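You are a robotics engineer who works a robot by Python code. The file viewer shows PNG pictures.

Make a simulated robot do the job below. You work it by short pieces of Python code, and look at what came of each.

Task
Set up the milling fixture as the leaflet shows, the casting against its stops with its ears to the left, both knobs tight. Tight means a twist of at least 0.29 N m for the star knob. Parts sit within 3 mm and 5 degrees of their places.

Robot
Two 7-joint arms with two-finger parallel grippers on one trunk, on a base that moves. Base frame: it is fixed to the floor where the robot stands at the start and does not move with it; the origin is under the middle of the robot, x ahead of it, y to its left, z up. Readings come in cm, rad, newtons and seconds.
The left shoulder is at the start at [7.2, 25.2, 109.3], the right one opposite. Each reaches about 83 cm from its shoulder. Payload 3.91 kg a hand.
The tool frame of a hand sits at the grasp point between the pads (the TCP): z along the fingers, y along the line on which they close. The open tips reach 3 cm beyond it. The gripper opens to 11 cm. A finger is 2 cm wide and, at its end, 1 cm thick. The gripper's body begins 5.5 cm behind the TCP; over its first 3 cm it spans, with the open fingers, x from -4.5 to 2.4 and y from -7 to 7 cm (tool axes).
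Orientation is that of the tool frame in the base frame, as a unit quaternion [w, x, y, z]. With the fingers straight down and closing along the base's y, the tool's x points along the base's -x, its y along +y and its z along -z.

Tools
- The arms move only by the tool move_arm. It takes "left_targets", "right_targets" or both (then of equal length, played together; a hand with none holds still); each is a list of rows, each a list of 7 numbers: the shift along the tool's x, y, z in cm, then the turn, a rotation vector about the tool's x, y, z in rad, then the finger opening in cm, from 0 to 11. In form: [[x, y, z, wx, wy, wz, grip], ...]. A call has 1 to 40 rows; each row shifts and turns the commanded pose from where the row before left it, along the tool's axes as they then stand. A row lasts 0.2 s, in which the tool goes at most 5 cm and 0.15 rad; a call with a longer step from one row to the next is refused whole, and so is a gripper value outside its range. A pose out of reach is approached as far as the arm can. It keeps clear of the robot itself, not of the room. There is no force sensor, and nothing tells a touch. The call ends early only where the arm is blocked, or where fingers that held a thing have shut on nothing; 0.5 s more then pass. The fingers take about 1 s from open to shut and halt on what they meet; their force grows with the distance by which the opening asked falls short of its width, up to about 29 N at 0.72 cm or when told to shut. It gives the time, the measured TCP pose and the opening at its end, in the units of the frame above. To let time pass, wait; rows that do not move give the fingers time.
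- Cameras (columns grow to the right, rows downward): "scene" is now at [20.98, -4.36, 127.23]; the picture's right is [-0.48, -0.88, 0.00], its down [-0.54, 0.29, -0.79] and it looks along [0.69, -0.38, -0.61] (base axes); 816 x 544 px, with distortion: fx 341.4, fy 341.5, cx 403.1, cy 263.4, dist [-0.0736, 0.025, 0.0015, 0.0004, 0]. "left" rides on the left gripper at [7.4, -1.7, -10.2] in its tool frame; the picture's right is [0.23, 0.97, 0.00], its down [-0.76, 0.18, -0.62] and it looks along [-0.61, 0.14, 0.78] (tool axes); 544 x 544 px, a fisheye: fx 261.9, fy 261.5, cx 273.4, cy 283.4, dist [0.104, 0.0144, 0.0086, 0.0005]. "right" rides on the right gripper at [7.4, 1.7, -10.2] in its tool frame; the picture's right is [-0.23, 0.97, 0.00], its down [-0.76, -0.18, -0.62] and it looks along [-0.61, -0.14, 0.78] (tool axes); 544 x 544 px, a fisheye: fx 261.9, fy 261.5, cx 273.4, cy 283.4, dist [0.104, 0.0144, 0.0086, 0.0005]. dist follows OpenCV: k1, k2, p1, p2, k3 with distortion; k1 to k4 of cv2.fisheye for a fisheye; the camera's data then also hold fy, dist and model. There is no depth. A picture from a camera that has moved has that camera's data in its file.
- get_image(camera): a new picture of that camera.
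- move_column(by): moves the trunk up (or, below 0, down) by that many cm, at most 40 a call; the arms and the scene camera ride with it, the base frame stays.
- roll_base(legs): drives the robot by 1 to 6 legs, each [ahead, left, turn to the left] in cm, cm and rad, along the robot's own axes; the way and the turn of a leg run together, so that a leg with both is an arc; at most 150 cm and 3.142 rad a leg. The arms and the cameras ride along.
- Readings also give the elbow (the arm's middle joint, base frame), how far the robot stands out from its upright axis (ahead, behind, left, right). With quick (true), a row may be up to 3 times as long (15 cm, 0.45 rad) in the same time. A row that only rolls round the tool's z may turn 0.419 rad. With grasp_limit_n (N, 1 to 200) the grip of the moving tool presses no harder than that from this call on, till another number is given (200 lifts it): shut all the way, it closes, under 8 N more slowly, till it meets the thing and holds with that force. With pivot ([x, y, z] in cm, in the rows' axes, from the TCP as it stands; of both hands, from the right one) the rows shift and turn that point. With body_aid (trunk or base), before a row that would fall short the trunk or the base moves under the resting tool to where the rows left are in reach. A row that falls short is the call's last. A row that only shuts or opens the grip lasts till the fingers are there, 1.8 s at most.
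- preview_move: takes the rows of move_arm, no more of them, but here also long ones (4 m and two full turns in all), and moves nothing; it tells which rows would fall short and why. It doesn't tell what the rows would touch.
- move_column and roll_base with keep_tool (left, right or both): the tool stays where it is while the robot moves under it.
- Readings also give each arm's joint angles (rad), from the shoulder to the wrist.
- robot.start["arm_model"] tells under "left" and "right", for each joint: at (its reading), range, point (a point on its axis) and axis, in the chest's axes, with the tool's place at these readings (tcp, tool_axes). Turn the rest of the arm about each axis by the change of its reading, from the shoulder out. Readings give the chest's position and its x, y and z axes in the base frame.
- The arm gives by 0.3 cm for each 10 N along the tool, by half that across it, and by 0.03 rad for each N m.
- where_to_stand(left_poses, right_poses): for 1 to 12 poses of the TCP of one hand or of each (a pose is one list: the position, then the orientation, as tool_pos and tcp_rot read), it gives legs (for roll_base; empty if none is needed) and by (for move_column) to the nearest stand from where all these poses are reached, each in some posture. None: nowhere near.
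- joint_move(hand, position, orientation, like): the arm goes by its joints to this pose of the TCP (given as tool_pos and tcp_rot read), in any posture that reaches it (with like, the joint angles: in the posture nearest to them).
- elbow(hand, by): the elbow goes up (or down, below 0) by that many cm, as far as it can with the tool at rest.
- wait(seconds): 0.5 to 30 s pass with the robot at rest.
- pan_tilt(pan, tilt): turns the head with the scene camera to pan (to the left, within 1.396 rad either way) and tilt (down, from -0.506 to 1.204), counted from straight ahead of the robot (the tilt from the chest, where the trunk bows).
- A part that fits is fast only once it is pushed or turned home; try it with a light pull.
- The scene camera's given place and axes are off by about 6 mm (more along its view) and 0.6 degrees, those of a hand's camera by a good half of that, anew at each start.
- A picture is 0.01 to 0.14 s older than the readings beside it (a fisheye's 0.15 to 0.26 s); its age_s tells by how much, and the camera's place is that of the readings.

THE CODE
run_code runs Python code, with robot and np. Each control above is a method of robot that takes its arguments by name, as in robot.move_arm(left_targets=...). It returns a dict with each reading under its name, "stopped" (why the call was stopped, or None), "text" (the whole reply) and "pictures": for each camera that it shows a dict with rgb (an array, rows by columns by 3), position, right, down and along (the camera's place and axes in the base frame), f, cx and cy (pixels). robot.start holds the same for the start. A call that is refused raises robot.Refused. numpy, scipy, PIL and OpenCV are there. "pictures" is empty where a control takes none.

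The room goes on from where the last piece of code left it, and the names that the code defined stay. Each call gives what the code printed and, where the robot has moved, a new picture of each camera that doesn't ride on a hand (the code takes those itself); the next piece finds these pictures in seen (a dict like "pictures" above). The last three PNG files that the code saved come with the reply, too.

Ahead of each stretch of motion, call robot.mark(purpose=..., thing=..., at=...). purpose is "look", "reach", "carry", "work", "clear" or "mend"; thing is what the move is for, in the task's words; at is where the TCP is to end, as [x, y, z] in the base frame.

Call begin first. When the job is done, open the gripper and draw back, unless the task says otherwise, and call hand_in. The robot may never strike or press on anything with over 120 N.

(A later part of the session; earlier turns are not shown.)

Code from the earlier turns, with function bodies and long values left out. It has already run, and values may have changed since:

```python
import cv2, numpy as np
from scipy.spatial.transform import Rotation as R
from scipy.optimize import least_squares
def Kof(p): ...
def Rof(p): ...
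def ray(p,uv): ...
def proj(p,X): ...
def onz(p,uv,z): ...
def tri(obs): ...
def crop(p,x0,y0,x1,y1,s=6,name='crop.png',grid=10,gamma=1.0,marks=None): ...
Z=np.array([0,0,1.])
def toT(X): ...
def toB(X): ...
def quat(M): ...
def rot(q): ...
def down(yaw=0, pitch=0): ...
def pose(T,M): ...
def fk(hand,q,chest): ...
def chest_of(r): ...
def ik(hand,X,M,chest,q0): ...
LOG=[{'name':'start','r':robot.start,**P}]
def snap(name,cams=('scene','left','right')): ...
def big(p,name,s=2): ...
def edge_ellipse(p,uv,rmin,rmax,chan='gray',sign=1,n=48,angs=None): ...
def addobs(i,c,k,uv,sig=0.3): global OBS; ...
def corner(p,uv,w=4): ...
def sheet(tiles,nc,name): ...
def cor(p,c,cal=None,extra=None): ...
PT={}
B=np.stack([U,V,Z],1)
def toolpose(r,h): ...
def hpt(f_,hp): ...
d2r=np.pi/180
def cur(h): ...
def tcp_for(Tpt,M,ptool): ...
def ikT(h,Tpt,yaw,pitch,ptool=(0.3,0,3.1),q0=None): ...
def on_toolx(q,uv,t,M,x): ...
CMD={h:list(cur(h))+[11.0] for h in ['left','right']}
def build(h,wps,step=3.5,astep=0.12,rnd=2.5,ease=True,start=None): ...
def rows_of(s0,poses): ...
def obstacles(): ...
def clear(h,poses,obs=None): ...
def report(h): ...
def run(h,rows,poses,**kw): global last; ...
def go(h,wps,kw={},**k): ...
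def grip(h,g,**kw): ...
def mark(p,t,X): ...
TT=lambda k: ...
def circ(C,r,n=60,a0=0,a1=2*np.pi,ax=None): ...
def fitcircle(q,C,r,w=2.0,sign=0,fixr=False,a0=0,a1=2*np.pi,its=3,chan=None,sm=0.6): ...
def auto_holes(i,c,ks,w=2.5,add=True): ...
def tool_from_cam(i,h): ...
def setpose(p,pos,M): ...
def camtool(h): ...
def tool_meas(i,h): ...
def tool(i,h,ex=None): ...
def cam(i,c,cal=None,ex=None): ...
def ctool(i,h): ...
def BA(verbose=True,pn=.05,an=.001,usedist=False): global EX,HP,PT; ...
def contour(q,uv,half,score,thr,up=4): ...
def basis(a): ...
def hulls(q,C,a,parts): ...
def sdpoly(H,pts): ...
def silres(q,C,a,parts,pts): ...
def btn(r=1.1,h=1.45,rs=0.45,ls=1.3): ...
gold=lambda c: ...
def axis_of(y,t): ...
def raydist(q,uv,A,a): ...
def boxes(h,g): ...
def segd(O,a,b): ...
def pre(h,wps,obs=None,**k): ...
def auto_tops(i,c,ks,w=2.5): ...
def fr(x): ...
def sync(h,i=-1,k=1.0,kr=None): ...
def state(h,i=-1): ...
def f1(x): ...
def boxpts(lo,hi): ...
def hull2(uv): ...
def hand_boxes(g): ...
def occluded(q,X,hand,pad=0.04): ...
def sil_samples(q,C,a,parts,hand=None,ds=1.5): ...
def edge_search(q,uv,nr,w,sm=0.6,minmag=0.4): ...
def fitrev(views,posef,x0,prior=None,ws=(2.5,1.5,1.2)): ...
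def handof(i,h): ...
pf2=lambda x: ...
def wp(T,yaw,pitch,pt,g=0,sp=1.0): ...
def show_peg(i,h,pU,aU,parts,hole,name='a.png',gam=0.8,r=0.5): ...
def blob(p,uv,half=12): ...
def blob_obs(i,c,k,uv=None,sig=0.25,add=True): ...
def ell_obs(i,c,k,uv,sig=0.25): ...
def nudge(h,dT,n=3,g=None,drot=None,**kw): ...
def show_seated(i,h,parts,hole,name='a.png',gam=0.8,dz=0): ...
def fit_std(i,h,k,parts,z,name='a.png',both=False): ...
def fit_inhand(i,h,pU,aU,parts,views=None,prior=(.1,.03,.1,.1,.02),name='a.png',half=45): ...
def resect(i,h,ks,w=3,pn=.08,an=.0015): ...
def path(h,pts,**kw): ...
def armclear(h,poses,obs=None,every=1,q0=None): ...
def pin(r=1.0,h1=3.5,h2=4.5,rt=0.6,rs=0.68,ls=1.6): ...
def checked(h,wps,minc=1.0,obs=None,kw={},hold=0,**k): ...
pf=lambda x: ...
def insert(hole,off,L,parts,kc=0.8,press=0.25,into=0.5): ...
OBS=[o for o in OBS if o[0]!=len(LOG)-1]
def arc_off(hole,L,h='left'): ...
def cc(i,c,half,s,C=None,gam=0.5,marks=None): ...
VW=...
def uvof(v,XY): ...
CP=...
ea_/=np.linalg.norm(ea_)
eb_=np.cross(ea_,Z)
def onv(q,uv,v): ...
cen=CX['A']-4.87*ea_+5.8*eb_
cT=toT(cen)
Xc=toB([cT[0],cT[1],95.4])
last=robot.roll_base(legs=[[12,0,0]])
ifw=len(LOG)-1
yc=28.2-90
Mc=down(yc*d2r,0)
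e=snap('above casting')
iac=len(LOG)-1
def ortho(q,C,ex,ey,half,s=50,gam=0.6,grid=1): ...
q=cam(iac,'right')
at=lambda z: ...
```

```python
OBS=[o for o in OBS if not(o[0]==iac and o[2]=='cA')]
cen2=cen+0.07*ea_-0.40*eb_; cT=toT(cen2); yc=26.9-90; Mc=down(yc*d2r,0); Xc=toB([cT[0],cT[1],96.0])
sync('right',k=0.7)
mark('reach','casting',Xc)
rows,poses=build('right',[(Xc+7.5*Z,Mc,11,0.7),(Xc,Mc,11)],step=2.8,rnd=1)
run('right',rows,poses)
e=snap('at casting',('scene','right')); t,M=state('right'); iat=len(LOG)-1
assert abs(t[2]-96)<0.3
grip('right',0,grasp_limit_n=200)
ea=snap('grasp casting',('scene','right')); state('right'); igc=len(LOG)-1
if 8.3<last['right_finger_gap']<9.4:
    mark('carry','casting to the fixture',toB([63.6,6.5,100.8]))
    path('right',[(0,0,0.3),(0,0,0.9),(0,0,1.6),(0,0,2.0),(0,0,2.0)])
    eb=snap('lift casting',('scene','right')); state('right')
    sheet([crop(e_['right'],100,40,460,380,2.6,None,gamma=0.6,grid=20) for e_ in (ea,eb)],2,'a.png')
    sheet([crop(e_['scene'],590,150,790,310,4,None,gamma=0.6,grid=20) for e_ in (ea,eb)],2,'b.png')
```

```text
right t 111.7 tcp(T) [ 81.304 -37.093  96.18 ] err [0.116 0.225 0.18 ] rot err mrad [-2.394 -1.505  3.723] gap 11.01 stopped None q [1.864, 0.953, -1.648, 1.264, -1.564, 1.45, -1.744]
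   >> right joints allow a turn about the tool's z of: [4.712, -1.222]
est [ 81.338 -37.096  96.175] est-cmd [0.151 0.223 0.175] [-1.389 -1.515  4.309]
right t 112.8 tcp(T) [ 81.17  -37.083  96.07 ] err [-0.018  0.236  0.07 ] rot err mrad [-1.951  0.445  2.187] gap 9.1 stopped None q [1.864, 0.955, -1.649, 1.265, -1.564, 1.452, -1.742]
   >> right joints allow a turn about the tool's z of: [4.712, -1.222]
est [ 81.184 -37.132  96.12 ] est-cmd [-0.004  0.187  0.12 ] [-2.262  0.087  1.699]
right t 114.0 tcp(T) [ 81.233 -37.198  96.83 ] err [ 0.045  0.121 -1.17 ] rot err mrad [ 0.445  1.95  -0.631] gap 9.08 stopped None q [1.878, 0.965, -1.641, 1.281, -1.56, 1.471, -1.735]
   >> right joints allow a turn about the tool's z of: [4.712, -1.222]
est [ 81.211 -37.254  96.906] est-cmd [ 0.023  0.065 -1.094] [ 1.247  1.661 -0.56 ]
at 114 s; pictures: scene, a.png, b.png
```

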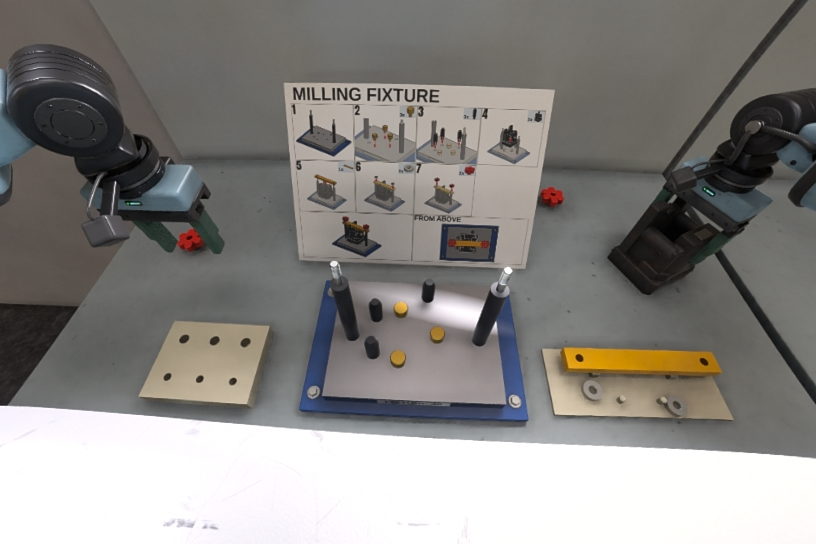

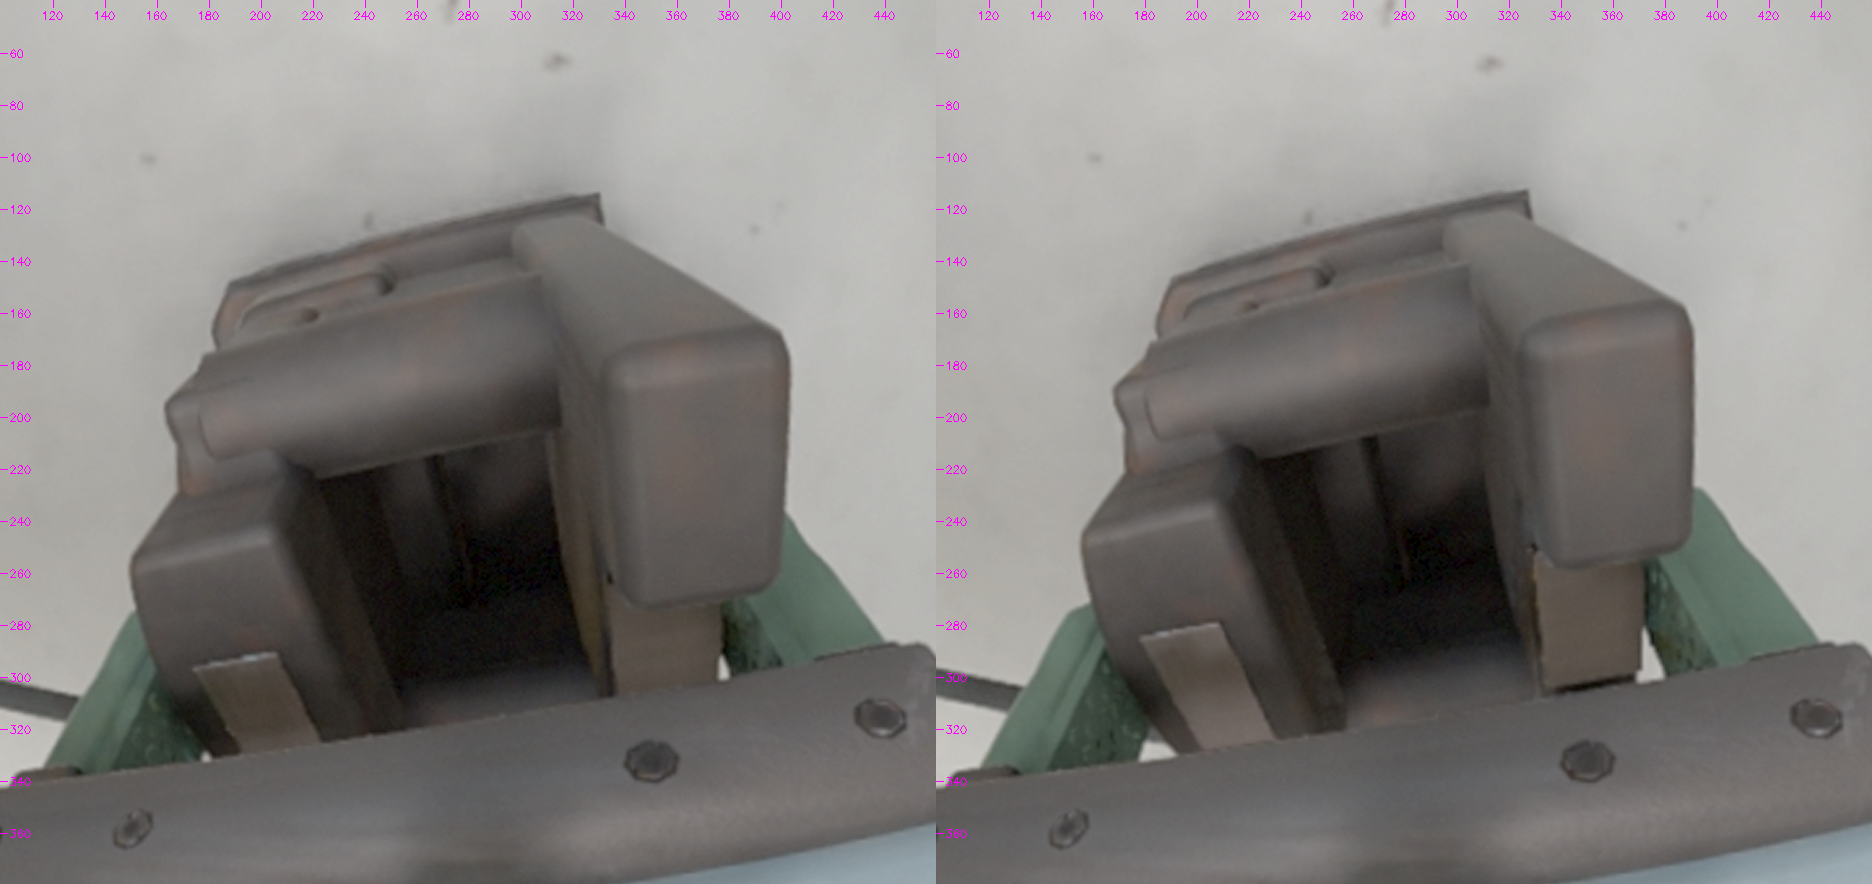

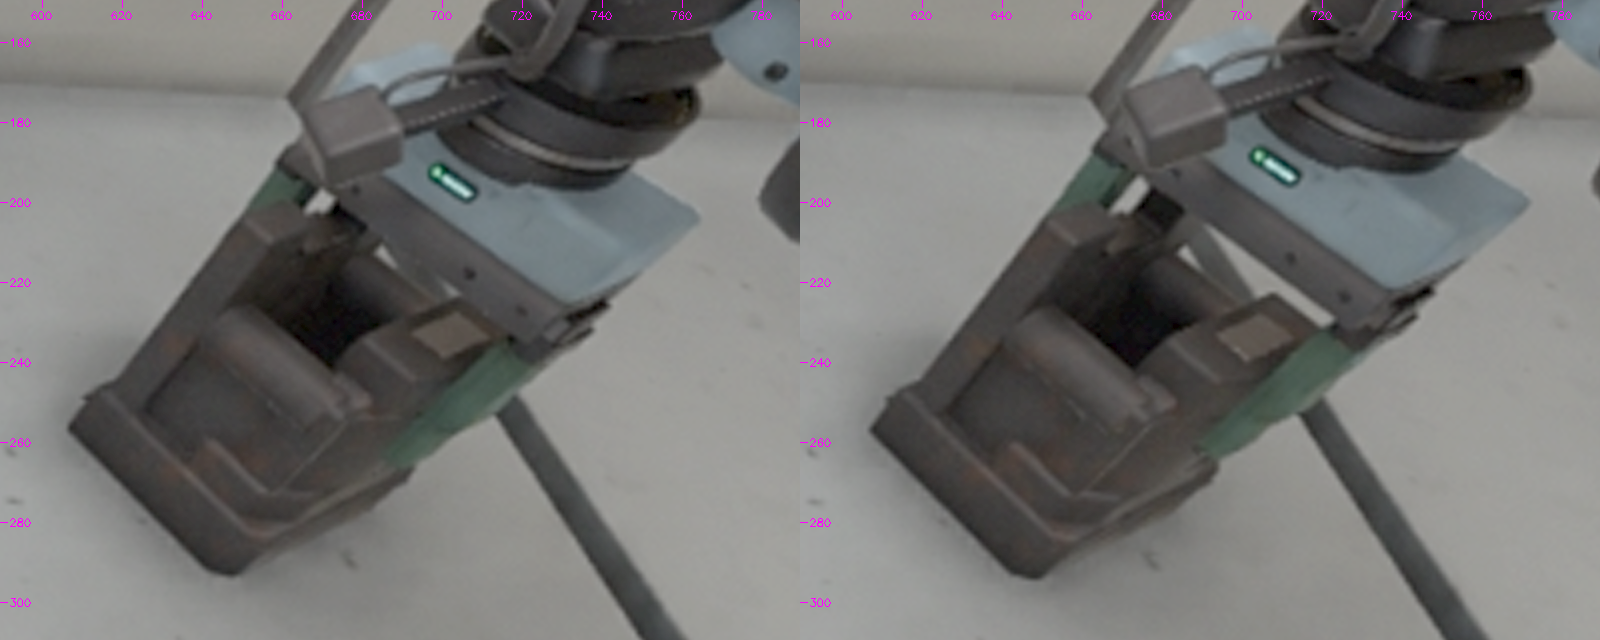

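```python
ya=26.9*d2r; ea2=toB([np.cos(ya),np.sin(ya),0]); el=np.cross(Z,ea2)  # el: to the casting's left/near side
C0=np.array([cen2[0],cen2[1],85.97])
def line2d(q,uv):
    d=ray(q,uv); o=q['position']-C0; return np.array([o@el,o[2]]),np.array([d@el,d[2]])/np.hypot(d@el,d[2])
qa=cam(iac,'right'); qg=cam(igc,'right')
near=[(qa,(520/2,250/2)),(qa,(545/2,315/2)),(qg,(250,158)),(qg,(270,212)),uvof('a',(480,350)),uvof('b',(1470,360)),uvof('c',(500,366)),uvof('d',(1420,697))]
far=[(qa,(570/2,498/2)),uvof('a',(660,282)),uvof('b',(1660,275)),uvof('c',(680,290)),uvof('d',(1420,697))]
for nm,l,y0 in [('near',near,4.2),('far',far,-4.2)]:
    L2=[line2d(*o) for o in l]
    f=lambda x:np.array([abs((x[0]-o[0])*d[1]-(x[1]-o[1])*d[0])-x[2] for o,d in L2]+([x[2]-1.0] if nm=='far' else []))
    so=least_squares(f,[y0,8.7,1.1]); print(nm,so.x,so.fun)
o,d=line2d(qg,(275,143)); print('line on base top',o+d*(3.3-o[1])/d[1])
sheet([ortho(cam(i,c),C0+4.8*el+7*Z,-ea2,Z,7.5,50,0.45) for i,c in [(12,'left'),(1,'scene')]],2,'a.png')
sheet([ortho(cam(i,c),C0+4.8*el+7*Z,-ea2,Z,7.5,50,0.45) for i,c in [(14,'left'),(0,'right')]],2,'b.png')
crop(qa,190,90,360,290,6,'c.png',gamma=0.35)
```

```text
near [3.858 9.206 1.224] [-0.039  0.062  0.02  -0.034 -0.077  0.029 -0.06   0.099]
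far [-3.962  9.462  1.061] [ 0.193 -0.194 -0.121 -0.076  0.258  0.061]
line on base top [4.586 3.3  ]
at 114 s; pictures: a.png, b.png, c.png
```

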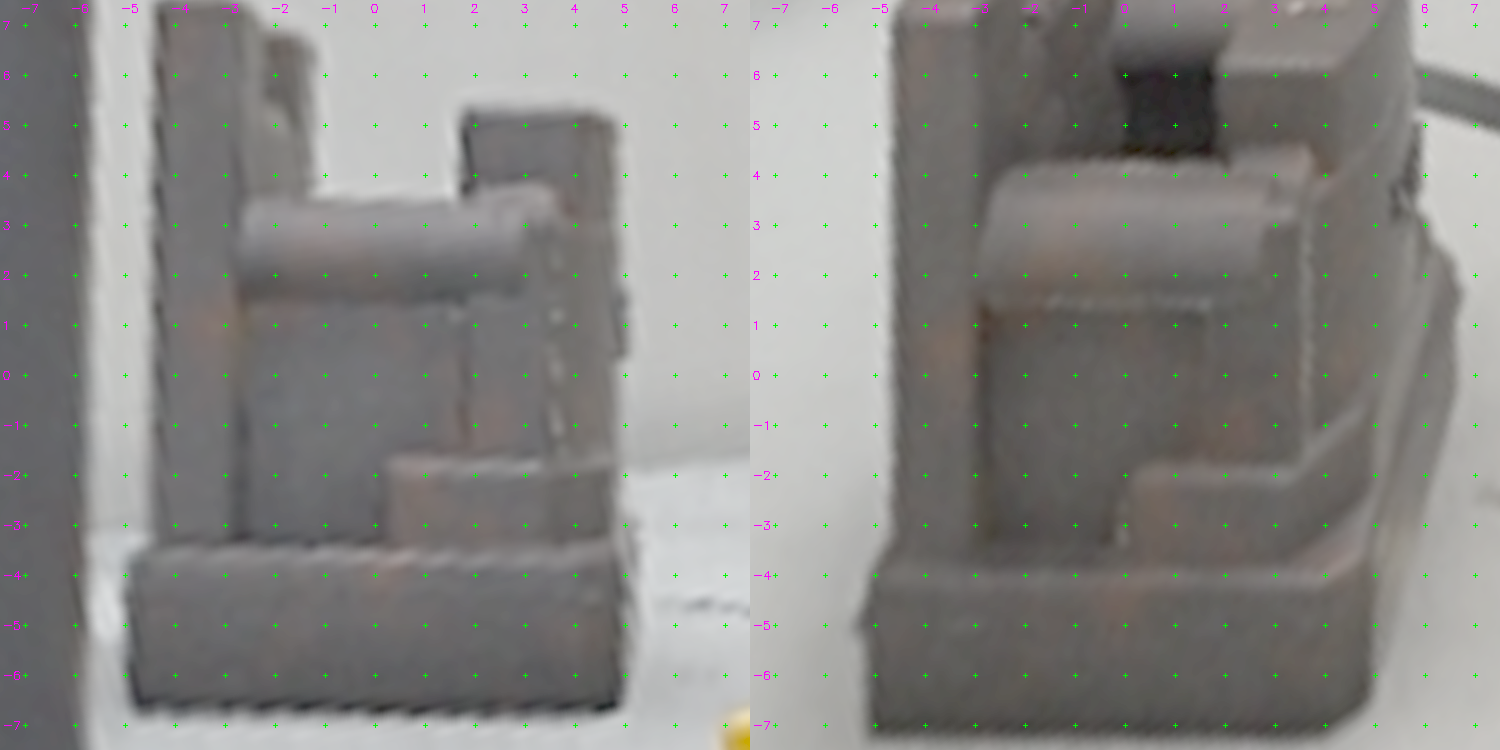

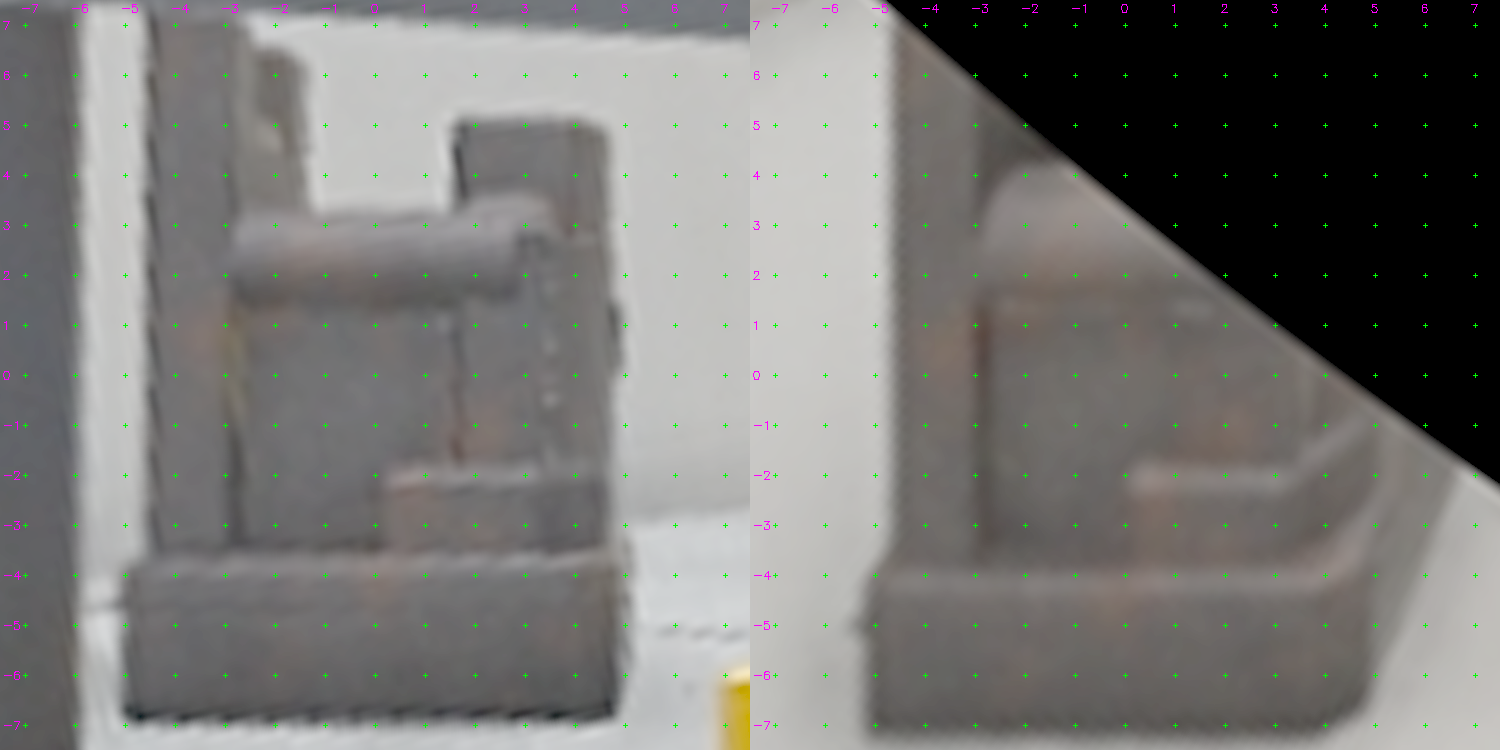

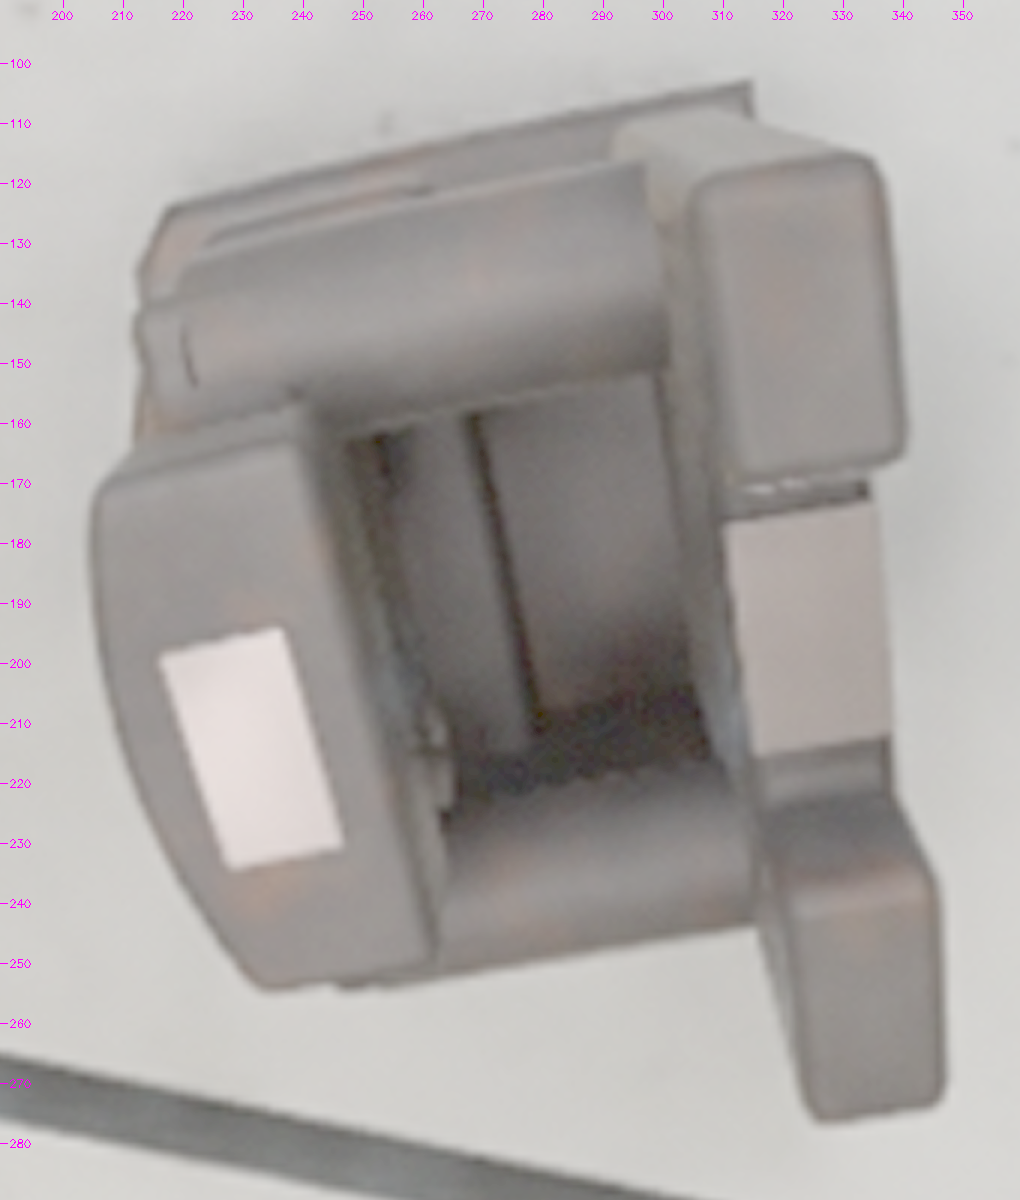

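```python
def run2(pl,pr,**kw):
    global last
    n=max(len(pl),len(pr)); pl=list(pl)+[pl[-1]]*(n-len(pl)); pr=list(pr)+[pr[-1]]*(n-len(pr))
    last=robot.move_arm(left_targets=rows_of(CMD['left'],pl),right_targets=rows_of(CMD['right'],pr),**kw)
    CMD['left']=list(pl[-1]); CMD['right']=list(pr[-1]); report('left'); report('right'); return last
def pre2(pl,pr):
    n=max(len(pl),len(pr)); pl=list(pl)+[pl[-1]]*(n-len(pl)); pr=list(pr)+[pr[-1]]*(n-len(pr))
    tx=robot.preview_move(left_targets=rows_of(CMD['left'],pl),right_targets=rows_of(CMD['right'],pr))['text']; print(n,tx); return 'every row is in reach' in tx
def report(h):
    t,M=cur(h); c=CMD[h]
    print(h,'t',last['time_s'],'tcp(T)',toT(t),'err',toT(t-c[0]),'rot err mrad',(1e3*toT(R.from_matrix(M@c[1].T).as_rotvec())).round(1),'gap',last[h+'_finger_gap'],'stopped',last['stopped'],'q',last[h+'_joint angles'])
    known=('time_s','left_','right_','trunk travel','robot x','stands out','chest ','head pan','left joints allow','right joints allow')
    for l in last['text'].split('\n'):
        if not l.startswith(known): print('   >>',l)
p0,M0,_=CMD['right']
pr=[(p0-0.6*Z,M0,0),(p0-1.15*Z,M0,0),(p0-1.15*Z,M0,0),(p0-1.15*Z,M0,11)]
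_,pl=build('left',[wp([67,28,113],-45,20,(0,0,3),11)],astep=0.14)
print(clear('left',pl))
mark('mend','casting, too heavy for one hand: bring the left hand to it',C0+3*el+10.3*Z)
assert pre2(pl,pr)
run2(pl,pr)
last=robot.roll_base(legs=[[0,-27.7,0]],keep_tool='right'); print(last['text']); report('right')
e=snap('at casting stand'); ics=len(LOG)-1
big(e['left'],'left.png'); big(e['right'],'right.png')
```

```text
{'sL': (8.45, 6, 'fin'), 'sR': (25.63, 7, 'fin'), 'leaf': (14.37, 0, 'fin')}
8 every row is in reach
left t 116.0 tcp(T) [ 65.994  28.726 115.9  ] err [-0.28   0.001  0.081] rot err mrad [2.9 1.1 0. ] gap 11.02 stopped None q [2.334, 1.065, -1.583, 2.218, 1.815, -1.414, 0.412]
right t 116.0 tcp(T) [ 81.265 -37.174  96.78 ] err [ 0.077  0.145 -0.07 ] rot err mrad [ 0.9  3.9 -0.6] gap 11.01 stopped None q [1.869, 0.956, -1.639, 1.264, -1.56, 1.47, -1.744]
time_s: 122.2
left_tool_pos: [52.66, -39.34, 115.85]
left_tcp_rot: [0.13, 0.649, 0.741, -0.113]
left_finger_gap: 11.02
left_joint angles: [2.335, 1.066, -1.581, 2.218, 1.815, -1.414, 0.414]
left_elbow: [57.27, -3.26, 127.74]
right_tool_pos: [41.69, -79.1, 96.96]
right_tcp_rot: [-0.001, 0.77, 0.638, 0.0]
right_finger_gap: 11.01
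right_joint angles: [1.883, 0.51, -1.655, 1.417, -1.578, 1.471, -1.141]
right_elbow: [11.07, -83.69, 118.65]
trunk travel left (down, up): [-45.7, 5.7]
robot x, y, heading: [7.93, -31.8, -0.662]
stands out: [62.7, 28.0, 59.2, 45.9]
chest position: [9.78, -33.02, 120.71]
chest axes: [[0.7417, -0.5823, -0.3327], [0.6176, 0.7865, 0.0002], [0.2616, -0.2056, 0.943]]
head pan, tilt: [0.049, 0.918]
right t 122.2 tcp(T) [ 81.172 -37.497  96.96 ] err [-0.016 -0.178  0.11 ] rot err mrad [ 0.4  2.  -3.4] gap 11.01 stopped None q [1.883, 0.51, -1.655, 1.417, -1.578, 1.471, -1.141]
at 122 s; pictures: scene, left.png, right.png
```

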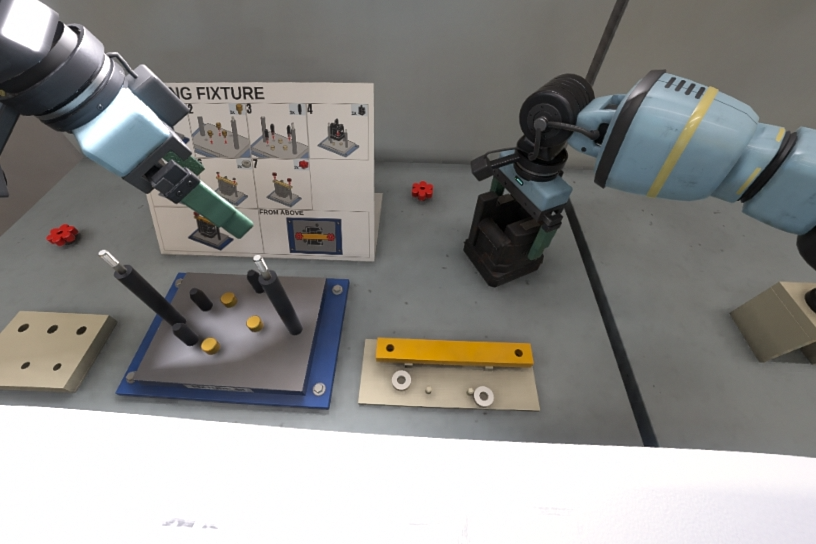

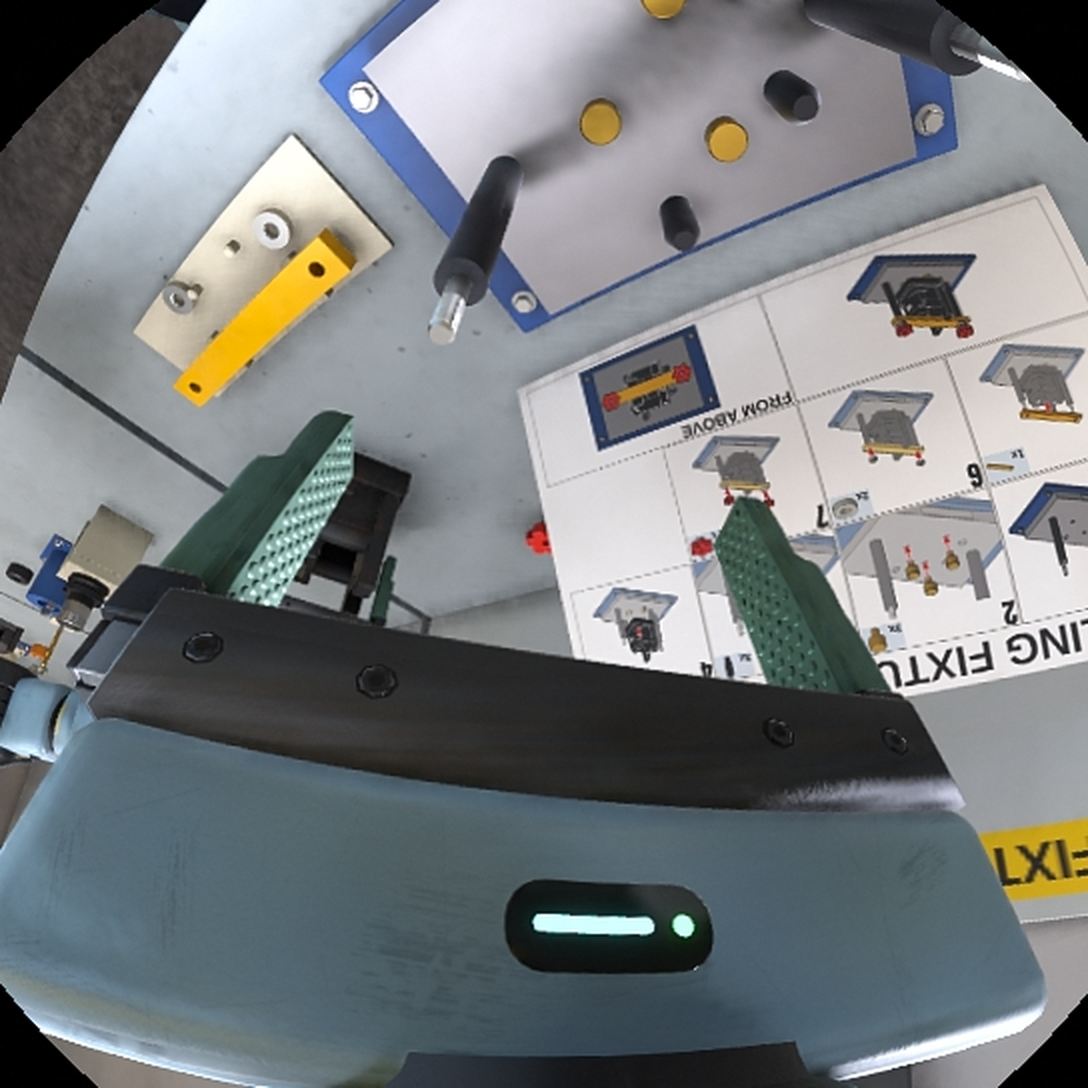

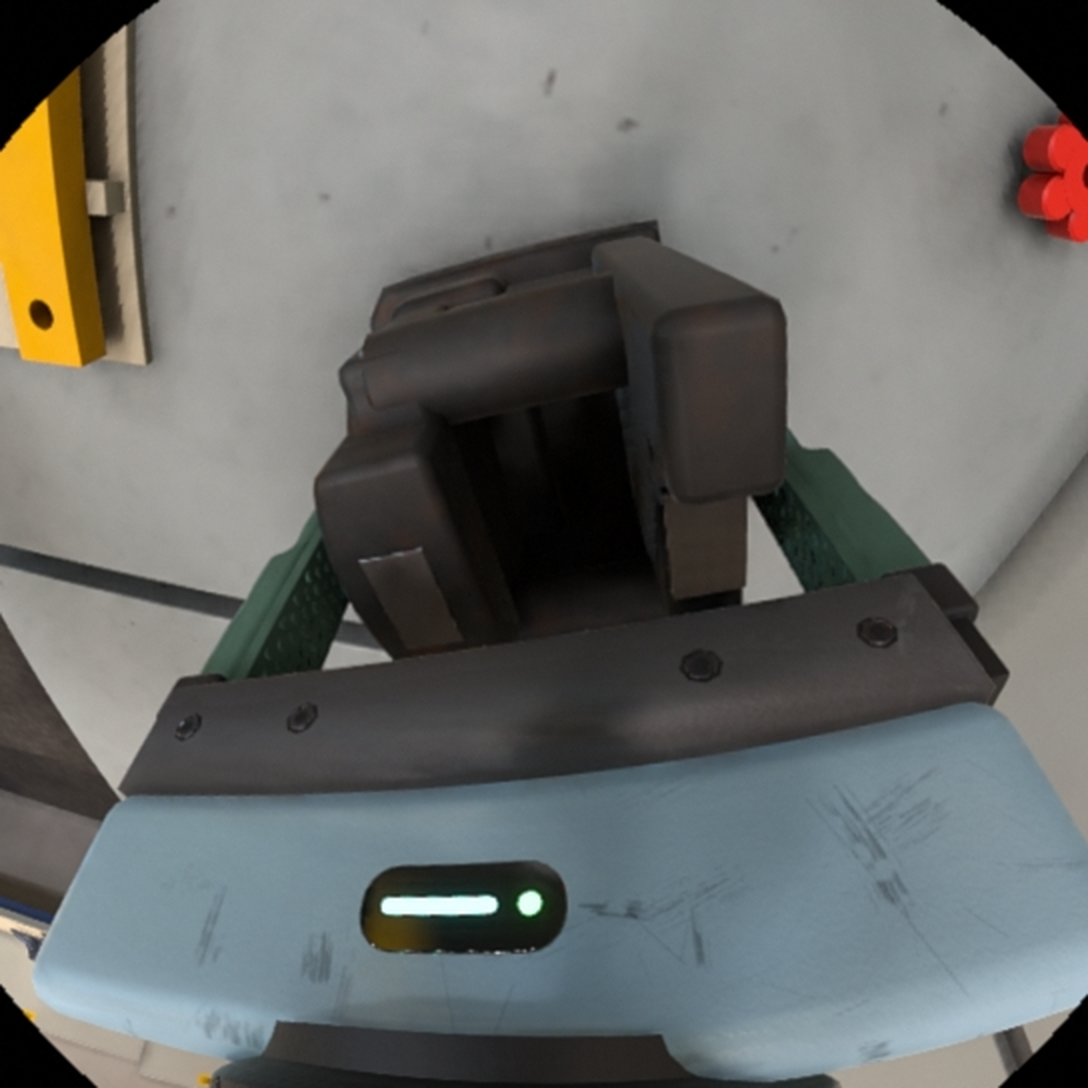

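```python
sync('left'); sync('right',k=0.7)
C0=C0+0.05*ea2
TH=28
ML=down(yc*d2r,TH*d2r); MR=down(yc*d2r,-TH*d2r)
XL=C0+1.3*el+7.7*Z-3*ML[:,2]; XR=C0-1.3*el+7.7*Z-3*MR[:,2]
_,pr=build('right',[(XR,MR,11)],astep=0.1)
_,pl=build('left',[(XL-9*ML[:,2],ML,11)],step=3.5)
_,pl2=build('left',[(XL,ML,11)],step=2,start=pl[-1])
print(clear('left',pl+pl2),armclear('left',pl+pl2),clear('right',pr),armclear('right',pr))
pre2(pl+pl2,pr)
def rigid(Cfrom,Cto,dyaw,pose):
    Rz=R.from_euler('z',dyaw).as_matrix(); return (Cto+Rz@(pose[0]-Cfrom),Rz@pose[1],pose[2])
_,pc=build(None,[(C0+10.5*Z,np.eye(3),0),(toB([73,-24,96.5]),R.from_euler('z',63.1*d2r).as_matrix(),0)],start=(C0,np.eye(3),0))
cl=[rigid(C0,p,R.from_matrix(M).as_rotvec()[2],(XL,ML,11)) for p,M,_ in pc]; cr=[rigid(C0,p,R.from_matrix(M).as_rotvec()[2],(XR,MR,11)) for p,M,_ in pc]
A_=pl+pl2; pre2(A_+cl,pr+[pr[-1]]*(len(A_)-len(pr))+cr)
print(clear('left',cl),armclear('left',A_+cl),clear('right',cr),armclear('right',pr+cr))
```

```text
{'sL': (14.24, 0, 'fin'), 'sR': (4.69, 1, 'fin'), 'leaf': (8.2, 7, 'fin')} ({'sL': (11.5, 15), 'sR': (5.2, 17), 'leaf': (12.4, 17)}, array([ 1.858, -0.023, -1.72 ,  1.195,  1.5  , -0.93 ,  0.164])) {'sL': (45.63, 0, 'cam'), 'sR': (28.48, 0, 'cam'), 'leaf': (16.19, 0, 'cam')} ({'sL': (51.0, 0), 'sR': (34.0, 0), 'leaf': (21.7, 0)}, array([ 1.734,  0.554, -1.463,  1.111, -1.222,  1.491, -1.534]))
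18 every row is in reach
32 every row is in reach
{'sL': (32.54, 13, 'fin'), 'sR': (13.96, 13, 'body'), 'leaf': (12.24, 9, 'fin')} ({'sL': (11.5, 15), 'sR': (5.2, 17), 'leaf': (12.4, 17)}, array([ 2.21 ,  0.143, -1.751,  1.875,  1.33 , -1.439,  1.776])) {'sL': (33.33, 13, 'fin'), 'sR': (16.07, 13, 'fin'), 'leaf': (10.34, 11, 'body')} ({'sL': (42.1, 20), 'sR': (27.9, 20), 'leaf': (11.2, 20)}, array([ 1.931,  0.082, -1.479,  0.974, -1.206,  1.957, -2.166]))
at 122 s; pictures: scene
```

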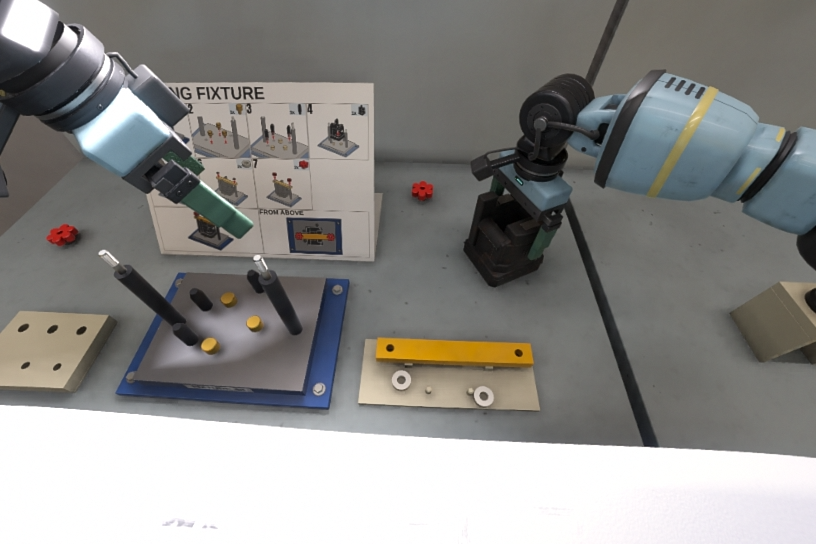

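```python
ML=down(yc*d2r,33*d2r); MR=down(yc*d2r,-25*d2r)
XL=C0+1.3*el+7.6*Z-3*ML[:,2]; XR=C0-1.3*el+7.7*Z-3*MR[:,2]
_,pr=build('right',[(XR,MR,11)],astep=0.08)
_,pl=build('left',[wp([69,-14,112],-52,25,(0,0,3),11),(XL-10*ML[:,2],ML,11)],step=3.5)
print(clear('left',pl),armclear('left',pl)); pl=pl+pl[-1:]
mark('reach','casting, with both hands',XL)
assert pre2(pl,pr)
run2(pl,pr)
e=snap('two hover'); ith=len(LOG)-1; state('left'); state('right')
CM=np.array([[a,b,h] for a,b,h in [(5.1,5.6,2.4),(-4.2,5.6,2.4),(4.45,5.3,14.4),(2.9,5.3,14.4),(4.45,2.4,14.4),(4.45,-5.3,14.4),(4.45,-2.4,14.4),(-2.28,1.42,12.58),(-3.7,1.42,12.58),(-2.28,-1.42,12.58),(-3.7,-1.42,12.58),(2.75,1.42,12.58),(4.38,1.42,12.58),(2.75,-1.42,12.58),(4.38,-1.42,12.58),(5,5.4,0),(-4.1,5.4,0)]])
Bc=np.stack([ea2,el,Z],1)
for h in ['left','right']:
    q=cam(-1,h); crop(q,110,60,440,360,3.5,h+'.png',gamma=0.55,grid=20,marks=proj(q,C0+CM@Bc.T))
```

```text
{'sL': (14.33, 0, 'fin'), 'sR': (5.27, 0, 'fin'), 'leaf': (10.09, 8, 'fin')} ({'sL': (10.9, 11), 'sR': (9.6, 11), 'leaf': (16.7, 11)}, array([ 1.993,  0.215, -1.666,  1.56 ,  1.486, -0.939,  0.309]))
13 every row is in reach
left t 125.0 tcp(T) [ 77.412 -29.784 104.46 ] err [-0.028  0.039 -0.013] rot err mrad [ 4.2  2.1 -2.3] gap 11.02 stopped None q [1.988, 0.211, -1.665, 1.553, 1.492, -0.942, 0.3]
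right t 125.0 tcp(T) [ 82.324 -39.826  96.35 ] err [-0.07  -0.24  -0.039] rot err mrad [-1.2 -0.9  0.8] gap 11.01 stopped None q [1.747, 0.559, -1.484, 1.148, -1.262, 1.477, -1.499]
est [ 77.491 -29.853 104.463] est-cmd [ 0.05 -0.03 -0.01] [ 3.014  3.135 -2.982]
est [ 82.362 -39.691  96.373] est-cmd [-0.032 -0.105 -0.016] [-1.488 -1.441  0.45 ]
at 125 s; pictures: scene, left.png, right.png
```

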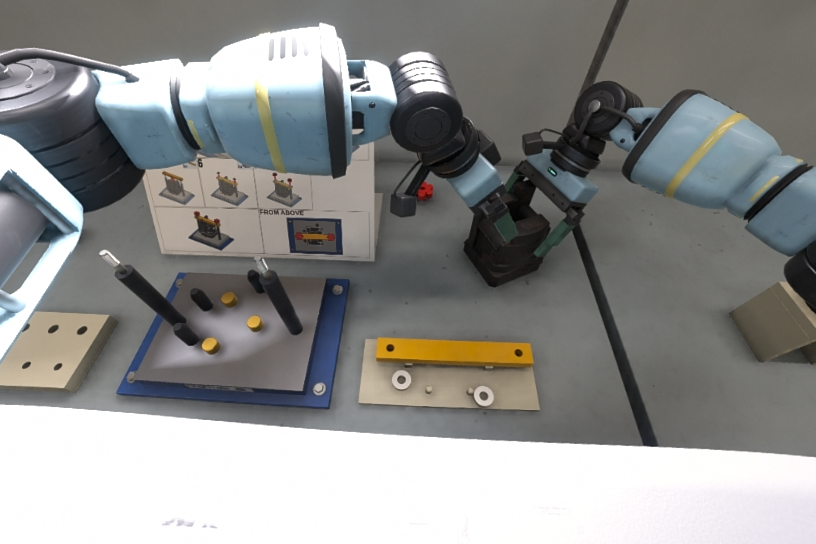

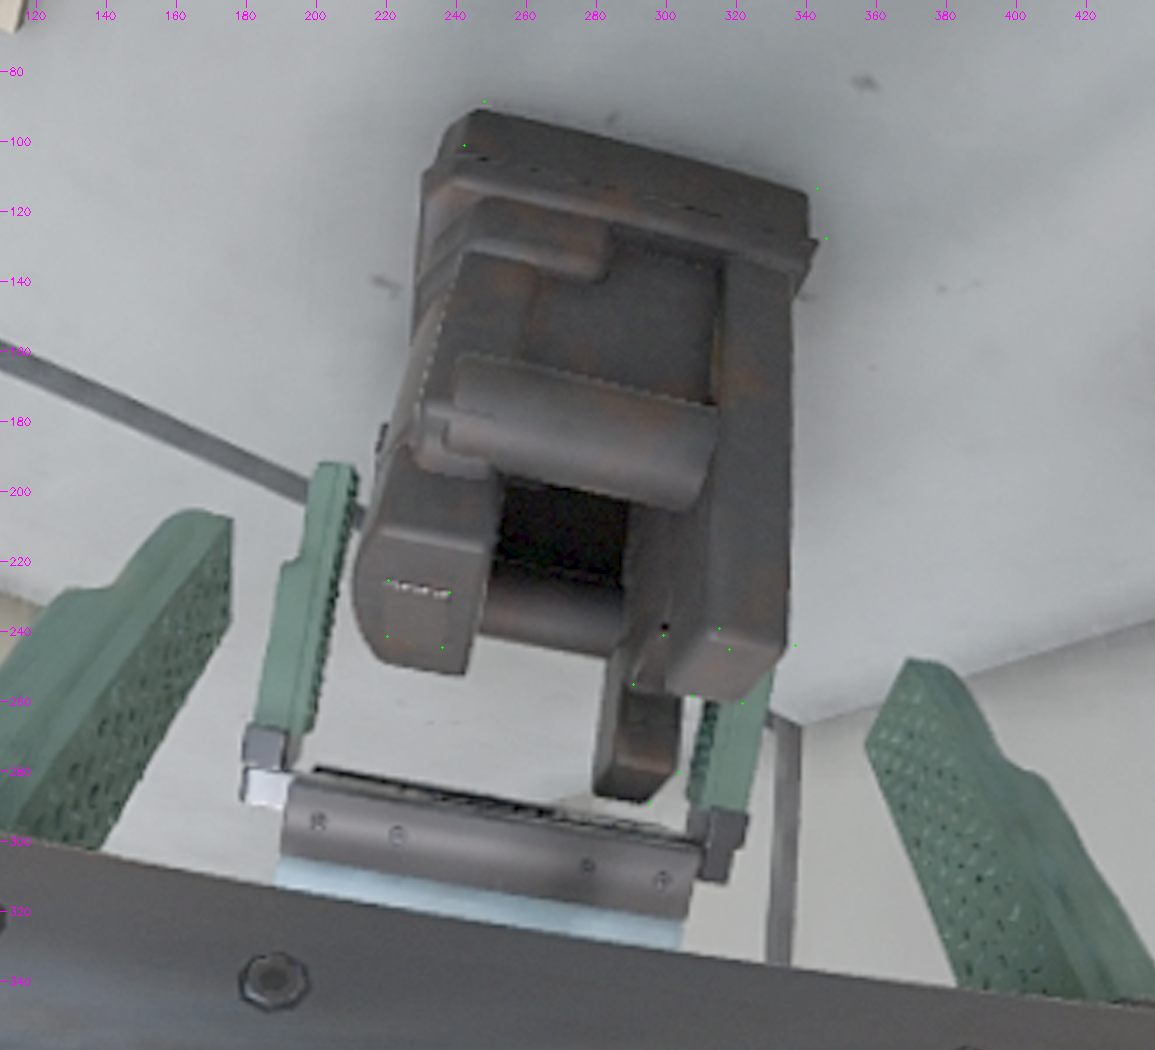

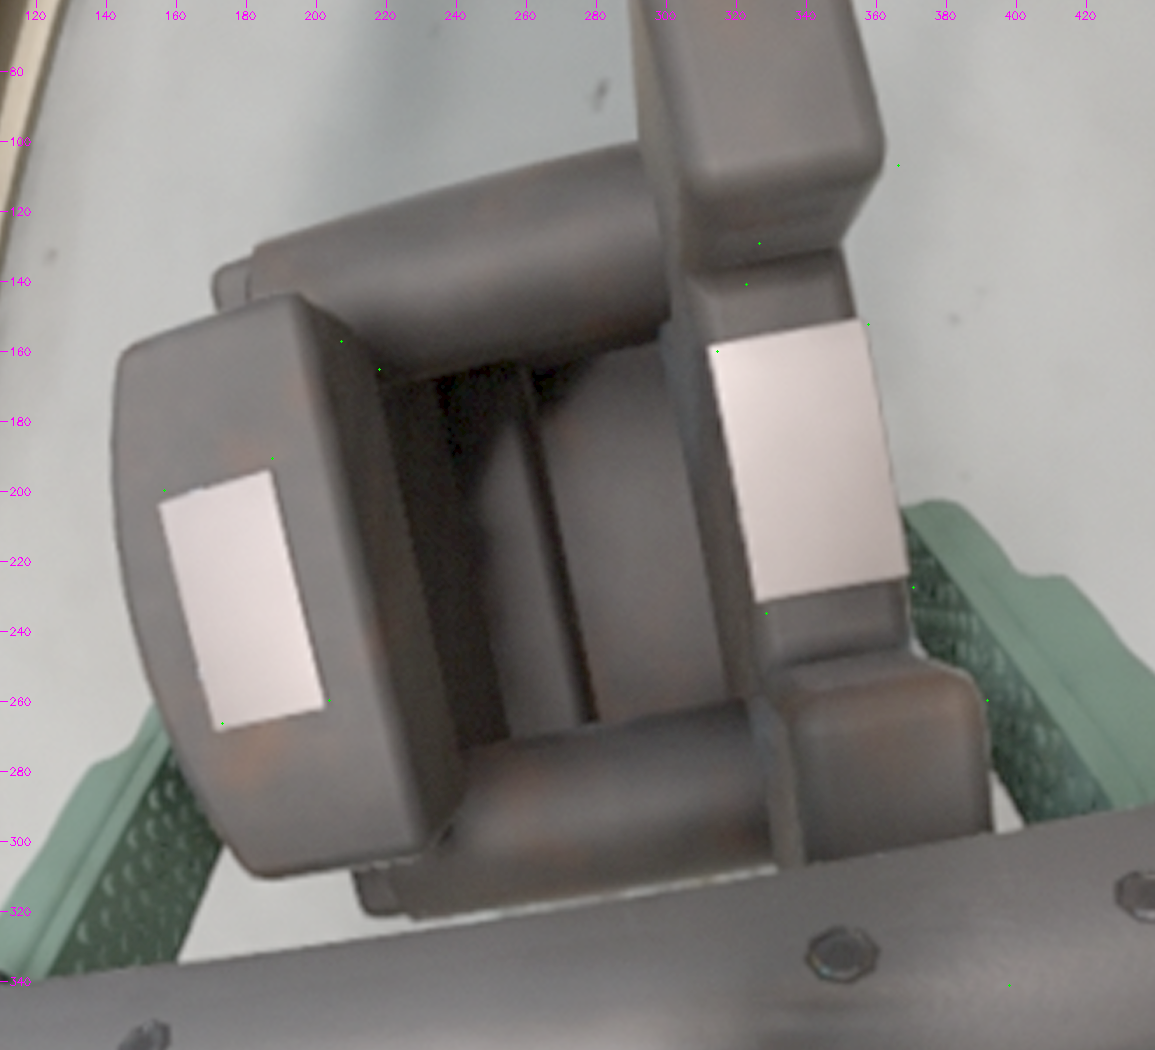

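```python
PADS=CM[7:15].copy()
def cpose(x): 
    Rm=B@R.from_euler('z',x[3]).as_matrix()@R.from_rotvec([x[4],x[5],0]).as_matrix(); return toB(x[:3]),Rm
def refine(q,uvs,w=4): return np.array([corner(q,u,w) for u in uvs])
uvR=refine(LOG[ith]['right'],[(186.9,193.5),(154.9,203.5),(202.1,261.5),(170.9,268.4),(311.8,158.4),(355.8,150.4),(325.5,231.5),(369.2,224.1)])
uvA=refine(LOG[iac]['right'],np.array([(283,627),(158,657),(346,844),(229,871),(723,521),(873,499),(755,757),(892,734)])/6+[189.5,89.5])
print(uvR,uvA)
def f(x):
    P3=PADS.copy(); P3[:,0]=np.array([x[6],x[7],x[6],x[7],x[8],4.38,x[8],4.38]); P3[:,1]=np.sign(P3[:,1])*x[9]; P3[:,2]=x[10]; r=[]
    for k,(i,uv) in enumerate([(ith,uvR),(iac,uvA)]):
        t,M=cpose([x[3*k],x[3*k+1],85.97,x[3*k+2],0,0]); r.append((proj(cam(i,'right'),t+P3@M.T)-uv).ravel())
    f.P3=P3; return np.concatenate(r)
so=least_squares(f,[*toT(C0)[:2],ya]*2+[-2.28,-3.7,2.75,1.42,12.58],loss='soft_l1'); x=so.x; print(x,np.degrees(x[[2,5]]),np.abs(so.fun).max(),toT(C0)); f(x); PADS=f.P3
C0=toB([x[0],x[1],85.97]); ya=x[2]; ea2=toB([np.cos(ya),np.sin(ya),0]); el=np.cross(Z,ea2); yc=np.degrees(ya)-90
for nm,i in [('closed',igc),('slid',igc+1)]: print(nm,(tool(i,'right')[0]-C0)@ea2)
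```

```text
[[186.274 194.052]
 [155.092 203.614]
 [202.111 261.497]
 [171.192 268.292]
 [311.96  158.789]
 [354.42  150.677]
 [325.692 231.297]
 [369.167 223.354]] [[236.214 194.338]
 [216.252 199.097]
 [246.493 230.299]
 [227.869 234.091]
 [310.605 177.253]
 [334.93  170.817]
 [315.435 215.413]
 [338.498 212.097]]
[ 81.166 -37.341   0.497  81.197 -37.243   0.492  -2.26   -3.685   2.756   1.377  12.634] [28.452 28.185] 2.155803653180328 [ 81.232 -37.296  85.97 ]
closed 0.11499242465375367
slid 0.08055083439828489
at 125 s; pictures: none, as the robot has not moved
```

```python
ya=27.1*d2r; ea2=toB([np.cos(ya),np.sin(ya),0]); el=np.cross(Z,ea2); yc=27.1-90; C0=toB([81.21,-37.31,85.97])
ML=down(yc*d2r,33*d2r); MR=down(yc*d2r,-25*d2r)
XL=C0+1.3*el+7.6*Z-3*ML[:,2]; XR=C0-1.3*el+7.7*Z-3*MR[:,2]
sync('left',k=0.5); sync('right',k=0.5)
_,pl=build('left',[(XL,ML,11)],step=2.2); pl=pl+pl[-1:]
run2(pl,[(XR,MR,11)])
e=snap('two at'); tl_,_=state('left'); state('right')
assert np.linalg.norm(tl_-XL)<0.4
run2([(XL,ML,0)],[(XR,MR,0)],grasp_limit_n=200)
ea=snap('two closed'); itc=len(LOG)-1; state('left'); state('right')
assert 8.5<last['left_finger_gap']<9.5 and 8.5<last['right_finger_gap']<9.5
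def path2(pts,**kw):
    P2=[[(CMD[h][0]+toB(p[:3]),CMD[h][1],p[3] if len(p)>3 else CMD[h][2]) for p in pts] for h in ['left','right']]
    return run2(*P2,**kw)
mark('carry','casting to the fixture, with both hands',toB([60.7,6.5,100.9]))
path2([(0,0,z) for z in (0.3,0.7,1.1,1.5,1.9,2.3,2.5,2.5)])
eb=snap('two lifted'); state('left'); state('right')
sheet([crop(e_['right'],100,40,460,380,2.6,None,gamma=0.6,grid=20) for e_ in (ea,eb)],2,'a.png')
sheet([crop(e_['left'],100,40,460,380,2.6,None,gamma=0.6,grid=20) for e_ in (ea,eb)],2,'b.png')
sheet([crop(e_['scene'],410,130,610,300,4,None,gamma=0.6,grid=20) for e_ in (ea,eb)],2,'c.png')
```

```text
left t 126.7 tcp(T) [ 79.823 -34.663  95.99 ] err [-0.051  0.035 -0.096] rot err mrad [ 3.4 -2.4  2.5] gap 11.02 stopped None q [1.845, 0.028, -1.731, 1.278, 1.422, -0.834, 0.23]
right t 126.7 tcp(T) [ 82.297 -39.758  96.42 ] err [-0.082 -0.162  0.031] rot err mrad [-1.5 -2.3 -4.5] gap 11.01 stopped None q [1.751, 0.564, -1.484, 1.159, -1.262, 1.477, -1.492]
est [ 79.872 -34.751  96.045] est-cmd [-0.001 -0.053 -0.041] [ 3.421 -3.003  1.043]
est [ 82.264 -39.692  96.364] est-cmd [-0.115 -0.096 -0.025] [-1.982 -1.624 -3.439]
left t 128.0 tcp(T) [ 79.83  -34.771  96.07 ] err [-0.044 -0.073 -0.016] rot err mrad [ 1.4  0.8 -4.5] gap 9.09 stopped None q [1.841, 0.03, -1.728, 1.276, 1.429, -0.836, 0.22]
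right t 128.0 tcp(T) [ 82.395 -39.507  96.38 ] err [ 0.015  0.089 -0.009] rot err mrad [-1.5 -2.3 -4.5] gap 9.09 stopped None q [1.751, 0.56, -1.482, 1.154, -1.262, 1.477, -1.496]
est [ 79.854 -34.776  96.015] est-cmd [-0.02  -0.078 -0.071] [ 2.46   1.037 -3.467]
est [ 82.332 -39.578  96.388] est-cmd [-0.047  0.018 -0.001] [-0.753 -2.702 -3.416]
left t 130.2 tcp(T) [ 80.06  -34.595  98.06 ] err [ 0.187  0.103 -0.526] rot err mrad [13.1  6.6 -4.2] gap 9.06 stopped None q [1.873, 0.04, -1.696, 1.302, 1.443, -0.885, 0.227]
right t 130.2 tcp(T) [ 82.686 -39.624  98.6  ] err [ 0.306 -0.028 -0.289] rot err mrad [ 1.3  1.  -4.1] gap 9.09 stopped None q [1.784, 0.569, -1.464, 1.178, -1.251, 1.51, -1.464]
est [ 80.05  -34.603  98.037] est-cmd [ 0.177  0.095 -0.549] [12.653  6.304 -3.509]
est [ 82.634 -39.515  98.579] est-cmd [ 0.254  0.081 -0.31 ] [ 2.153  0.388 -3.409]
at 130 s; pictures: scene, a.png, b.png, c.png
```

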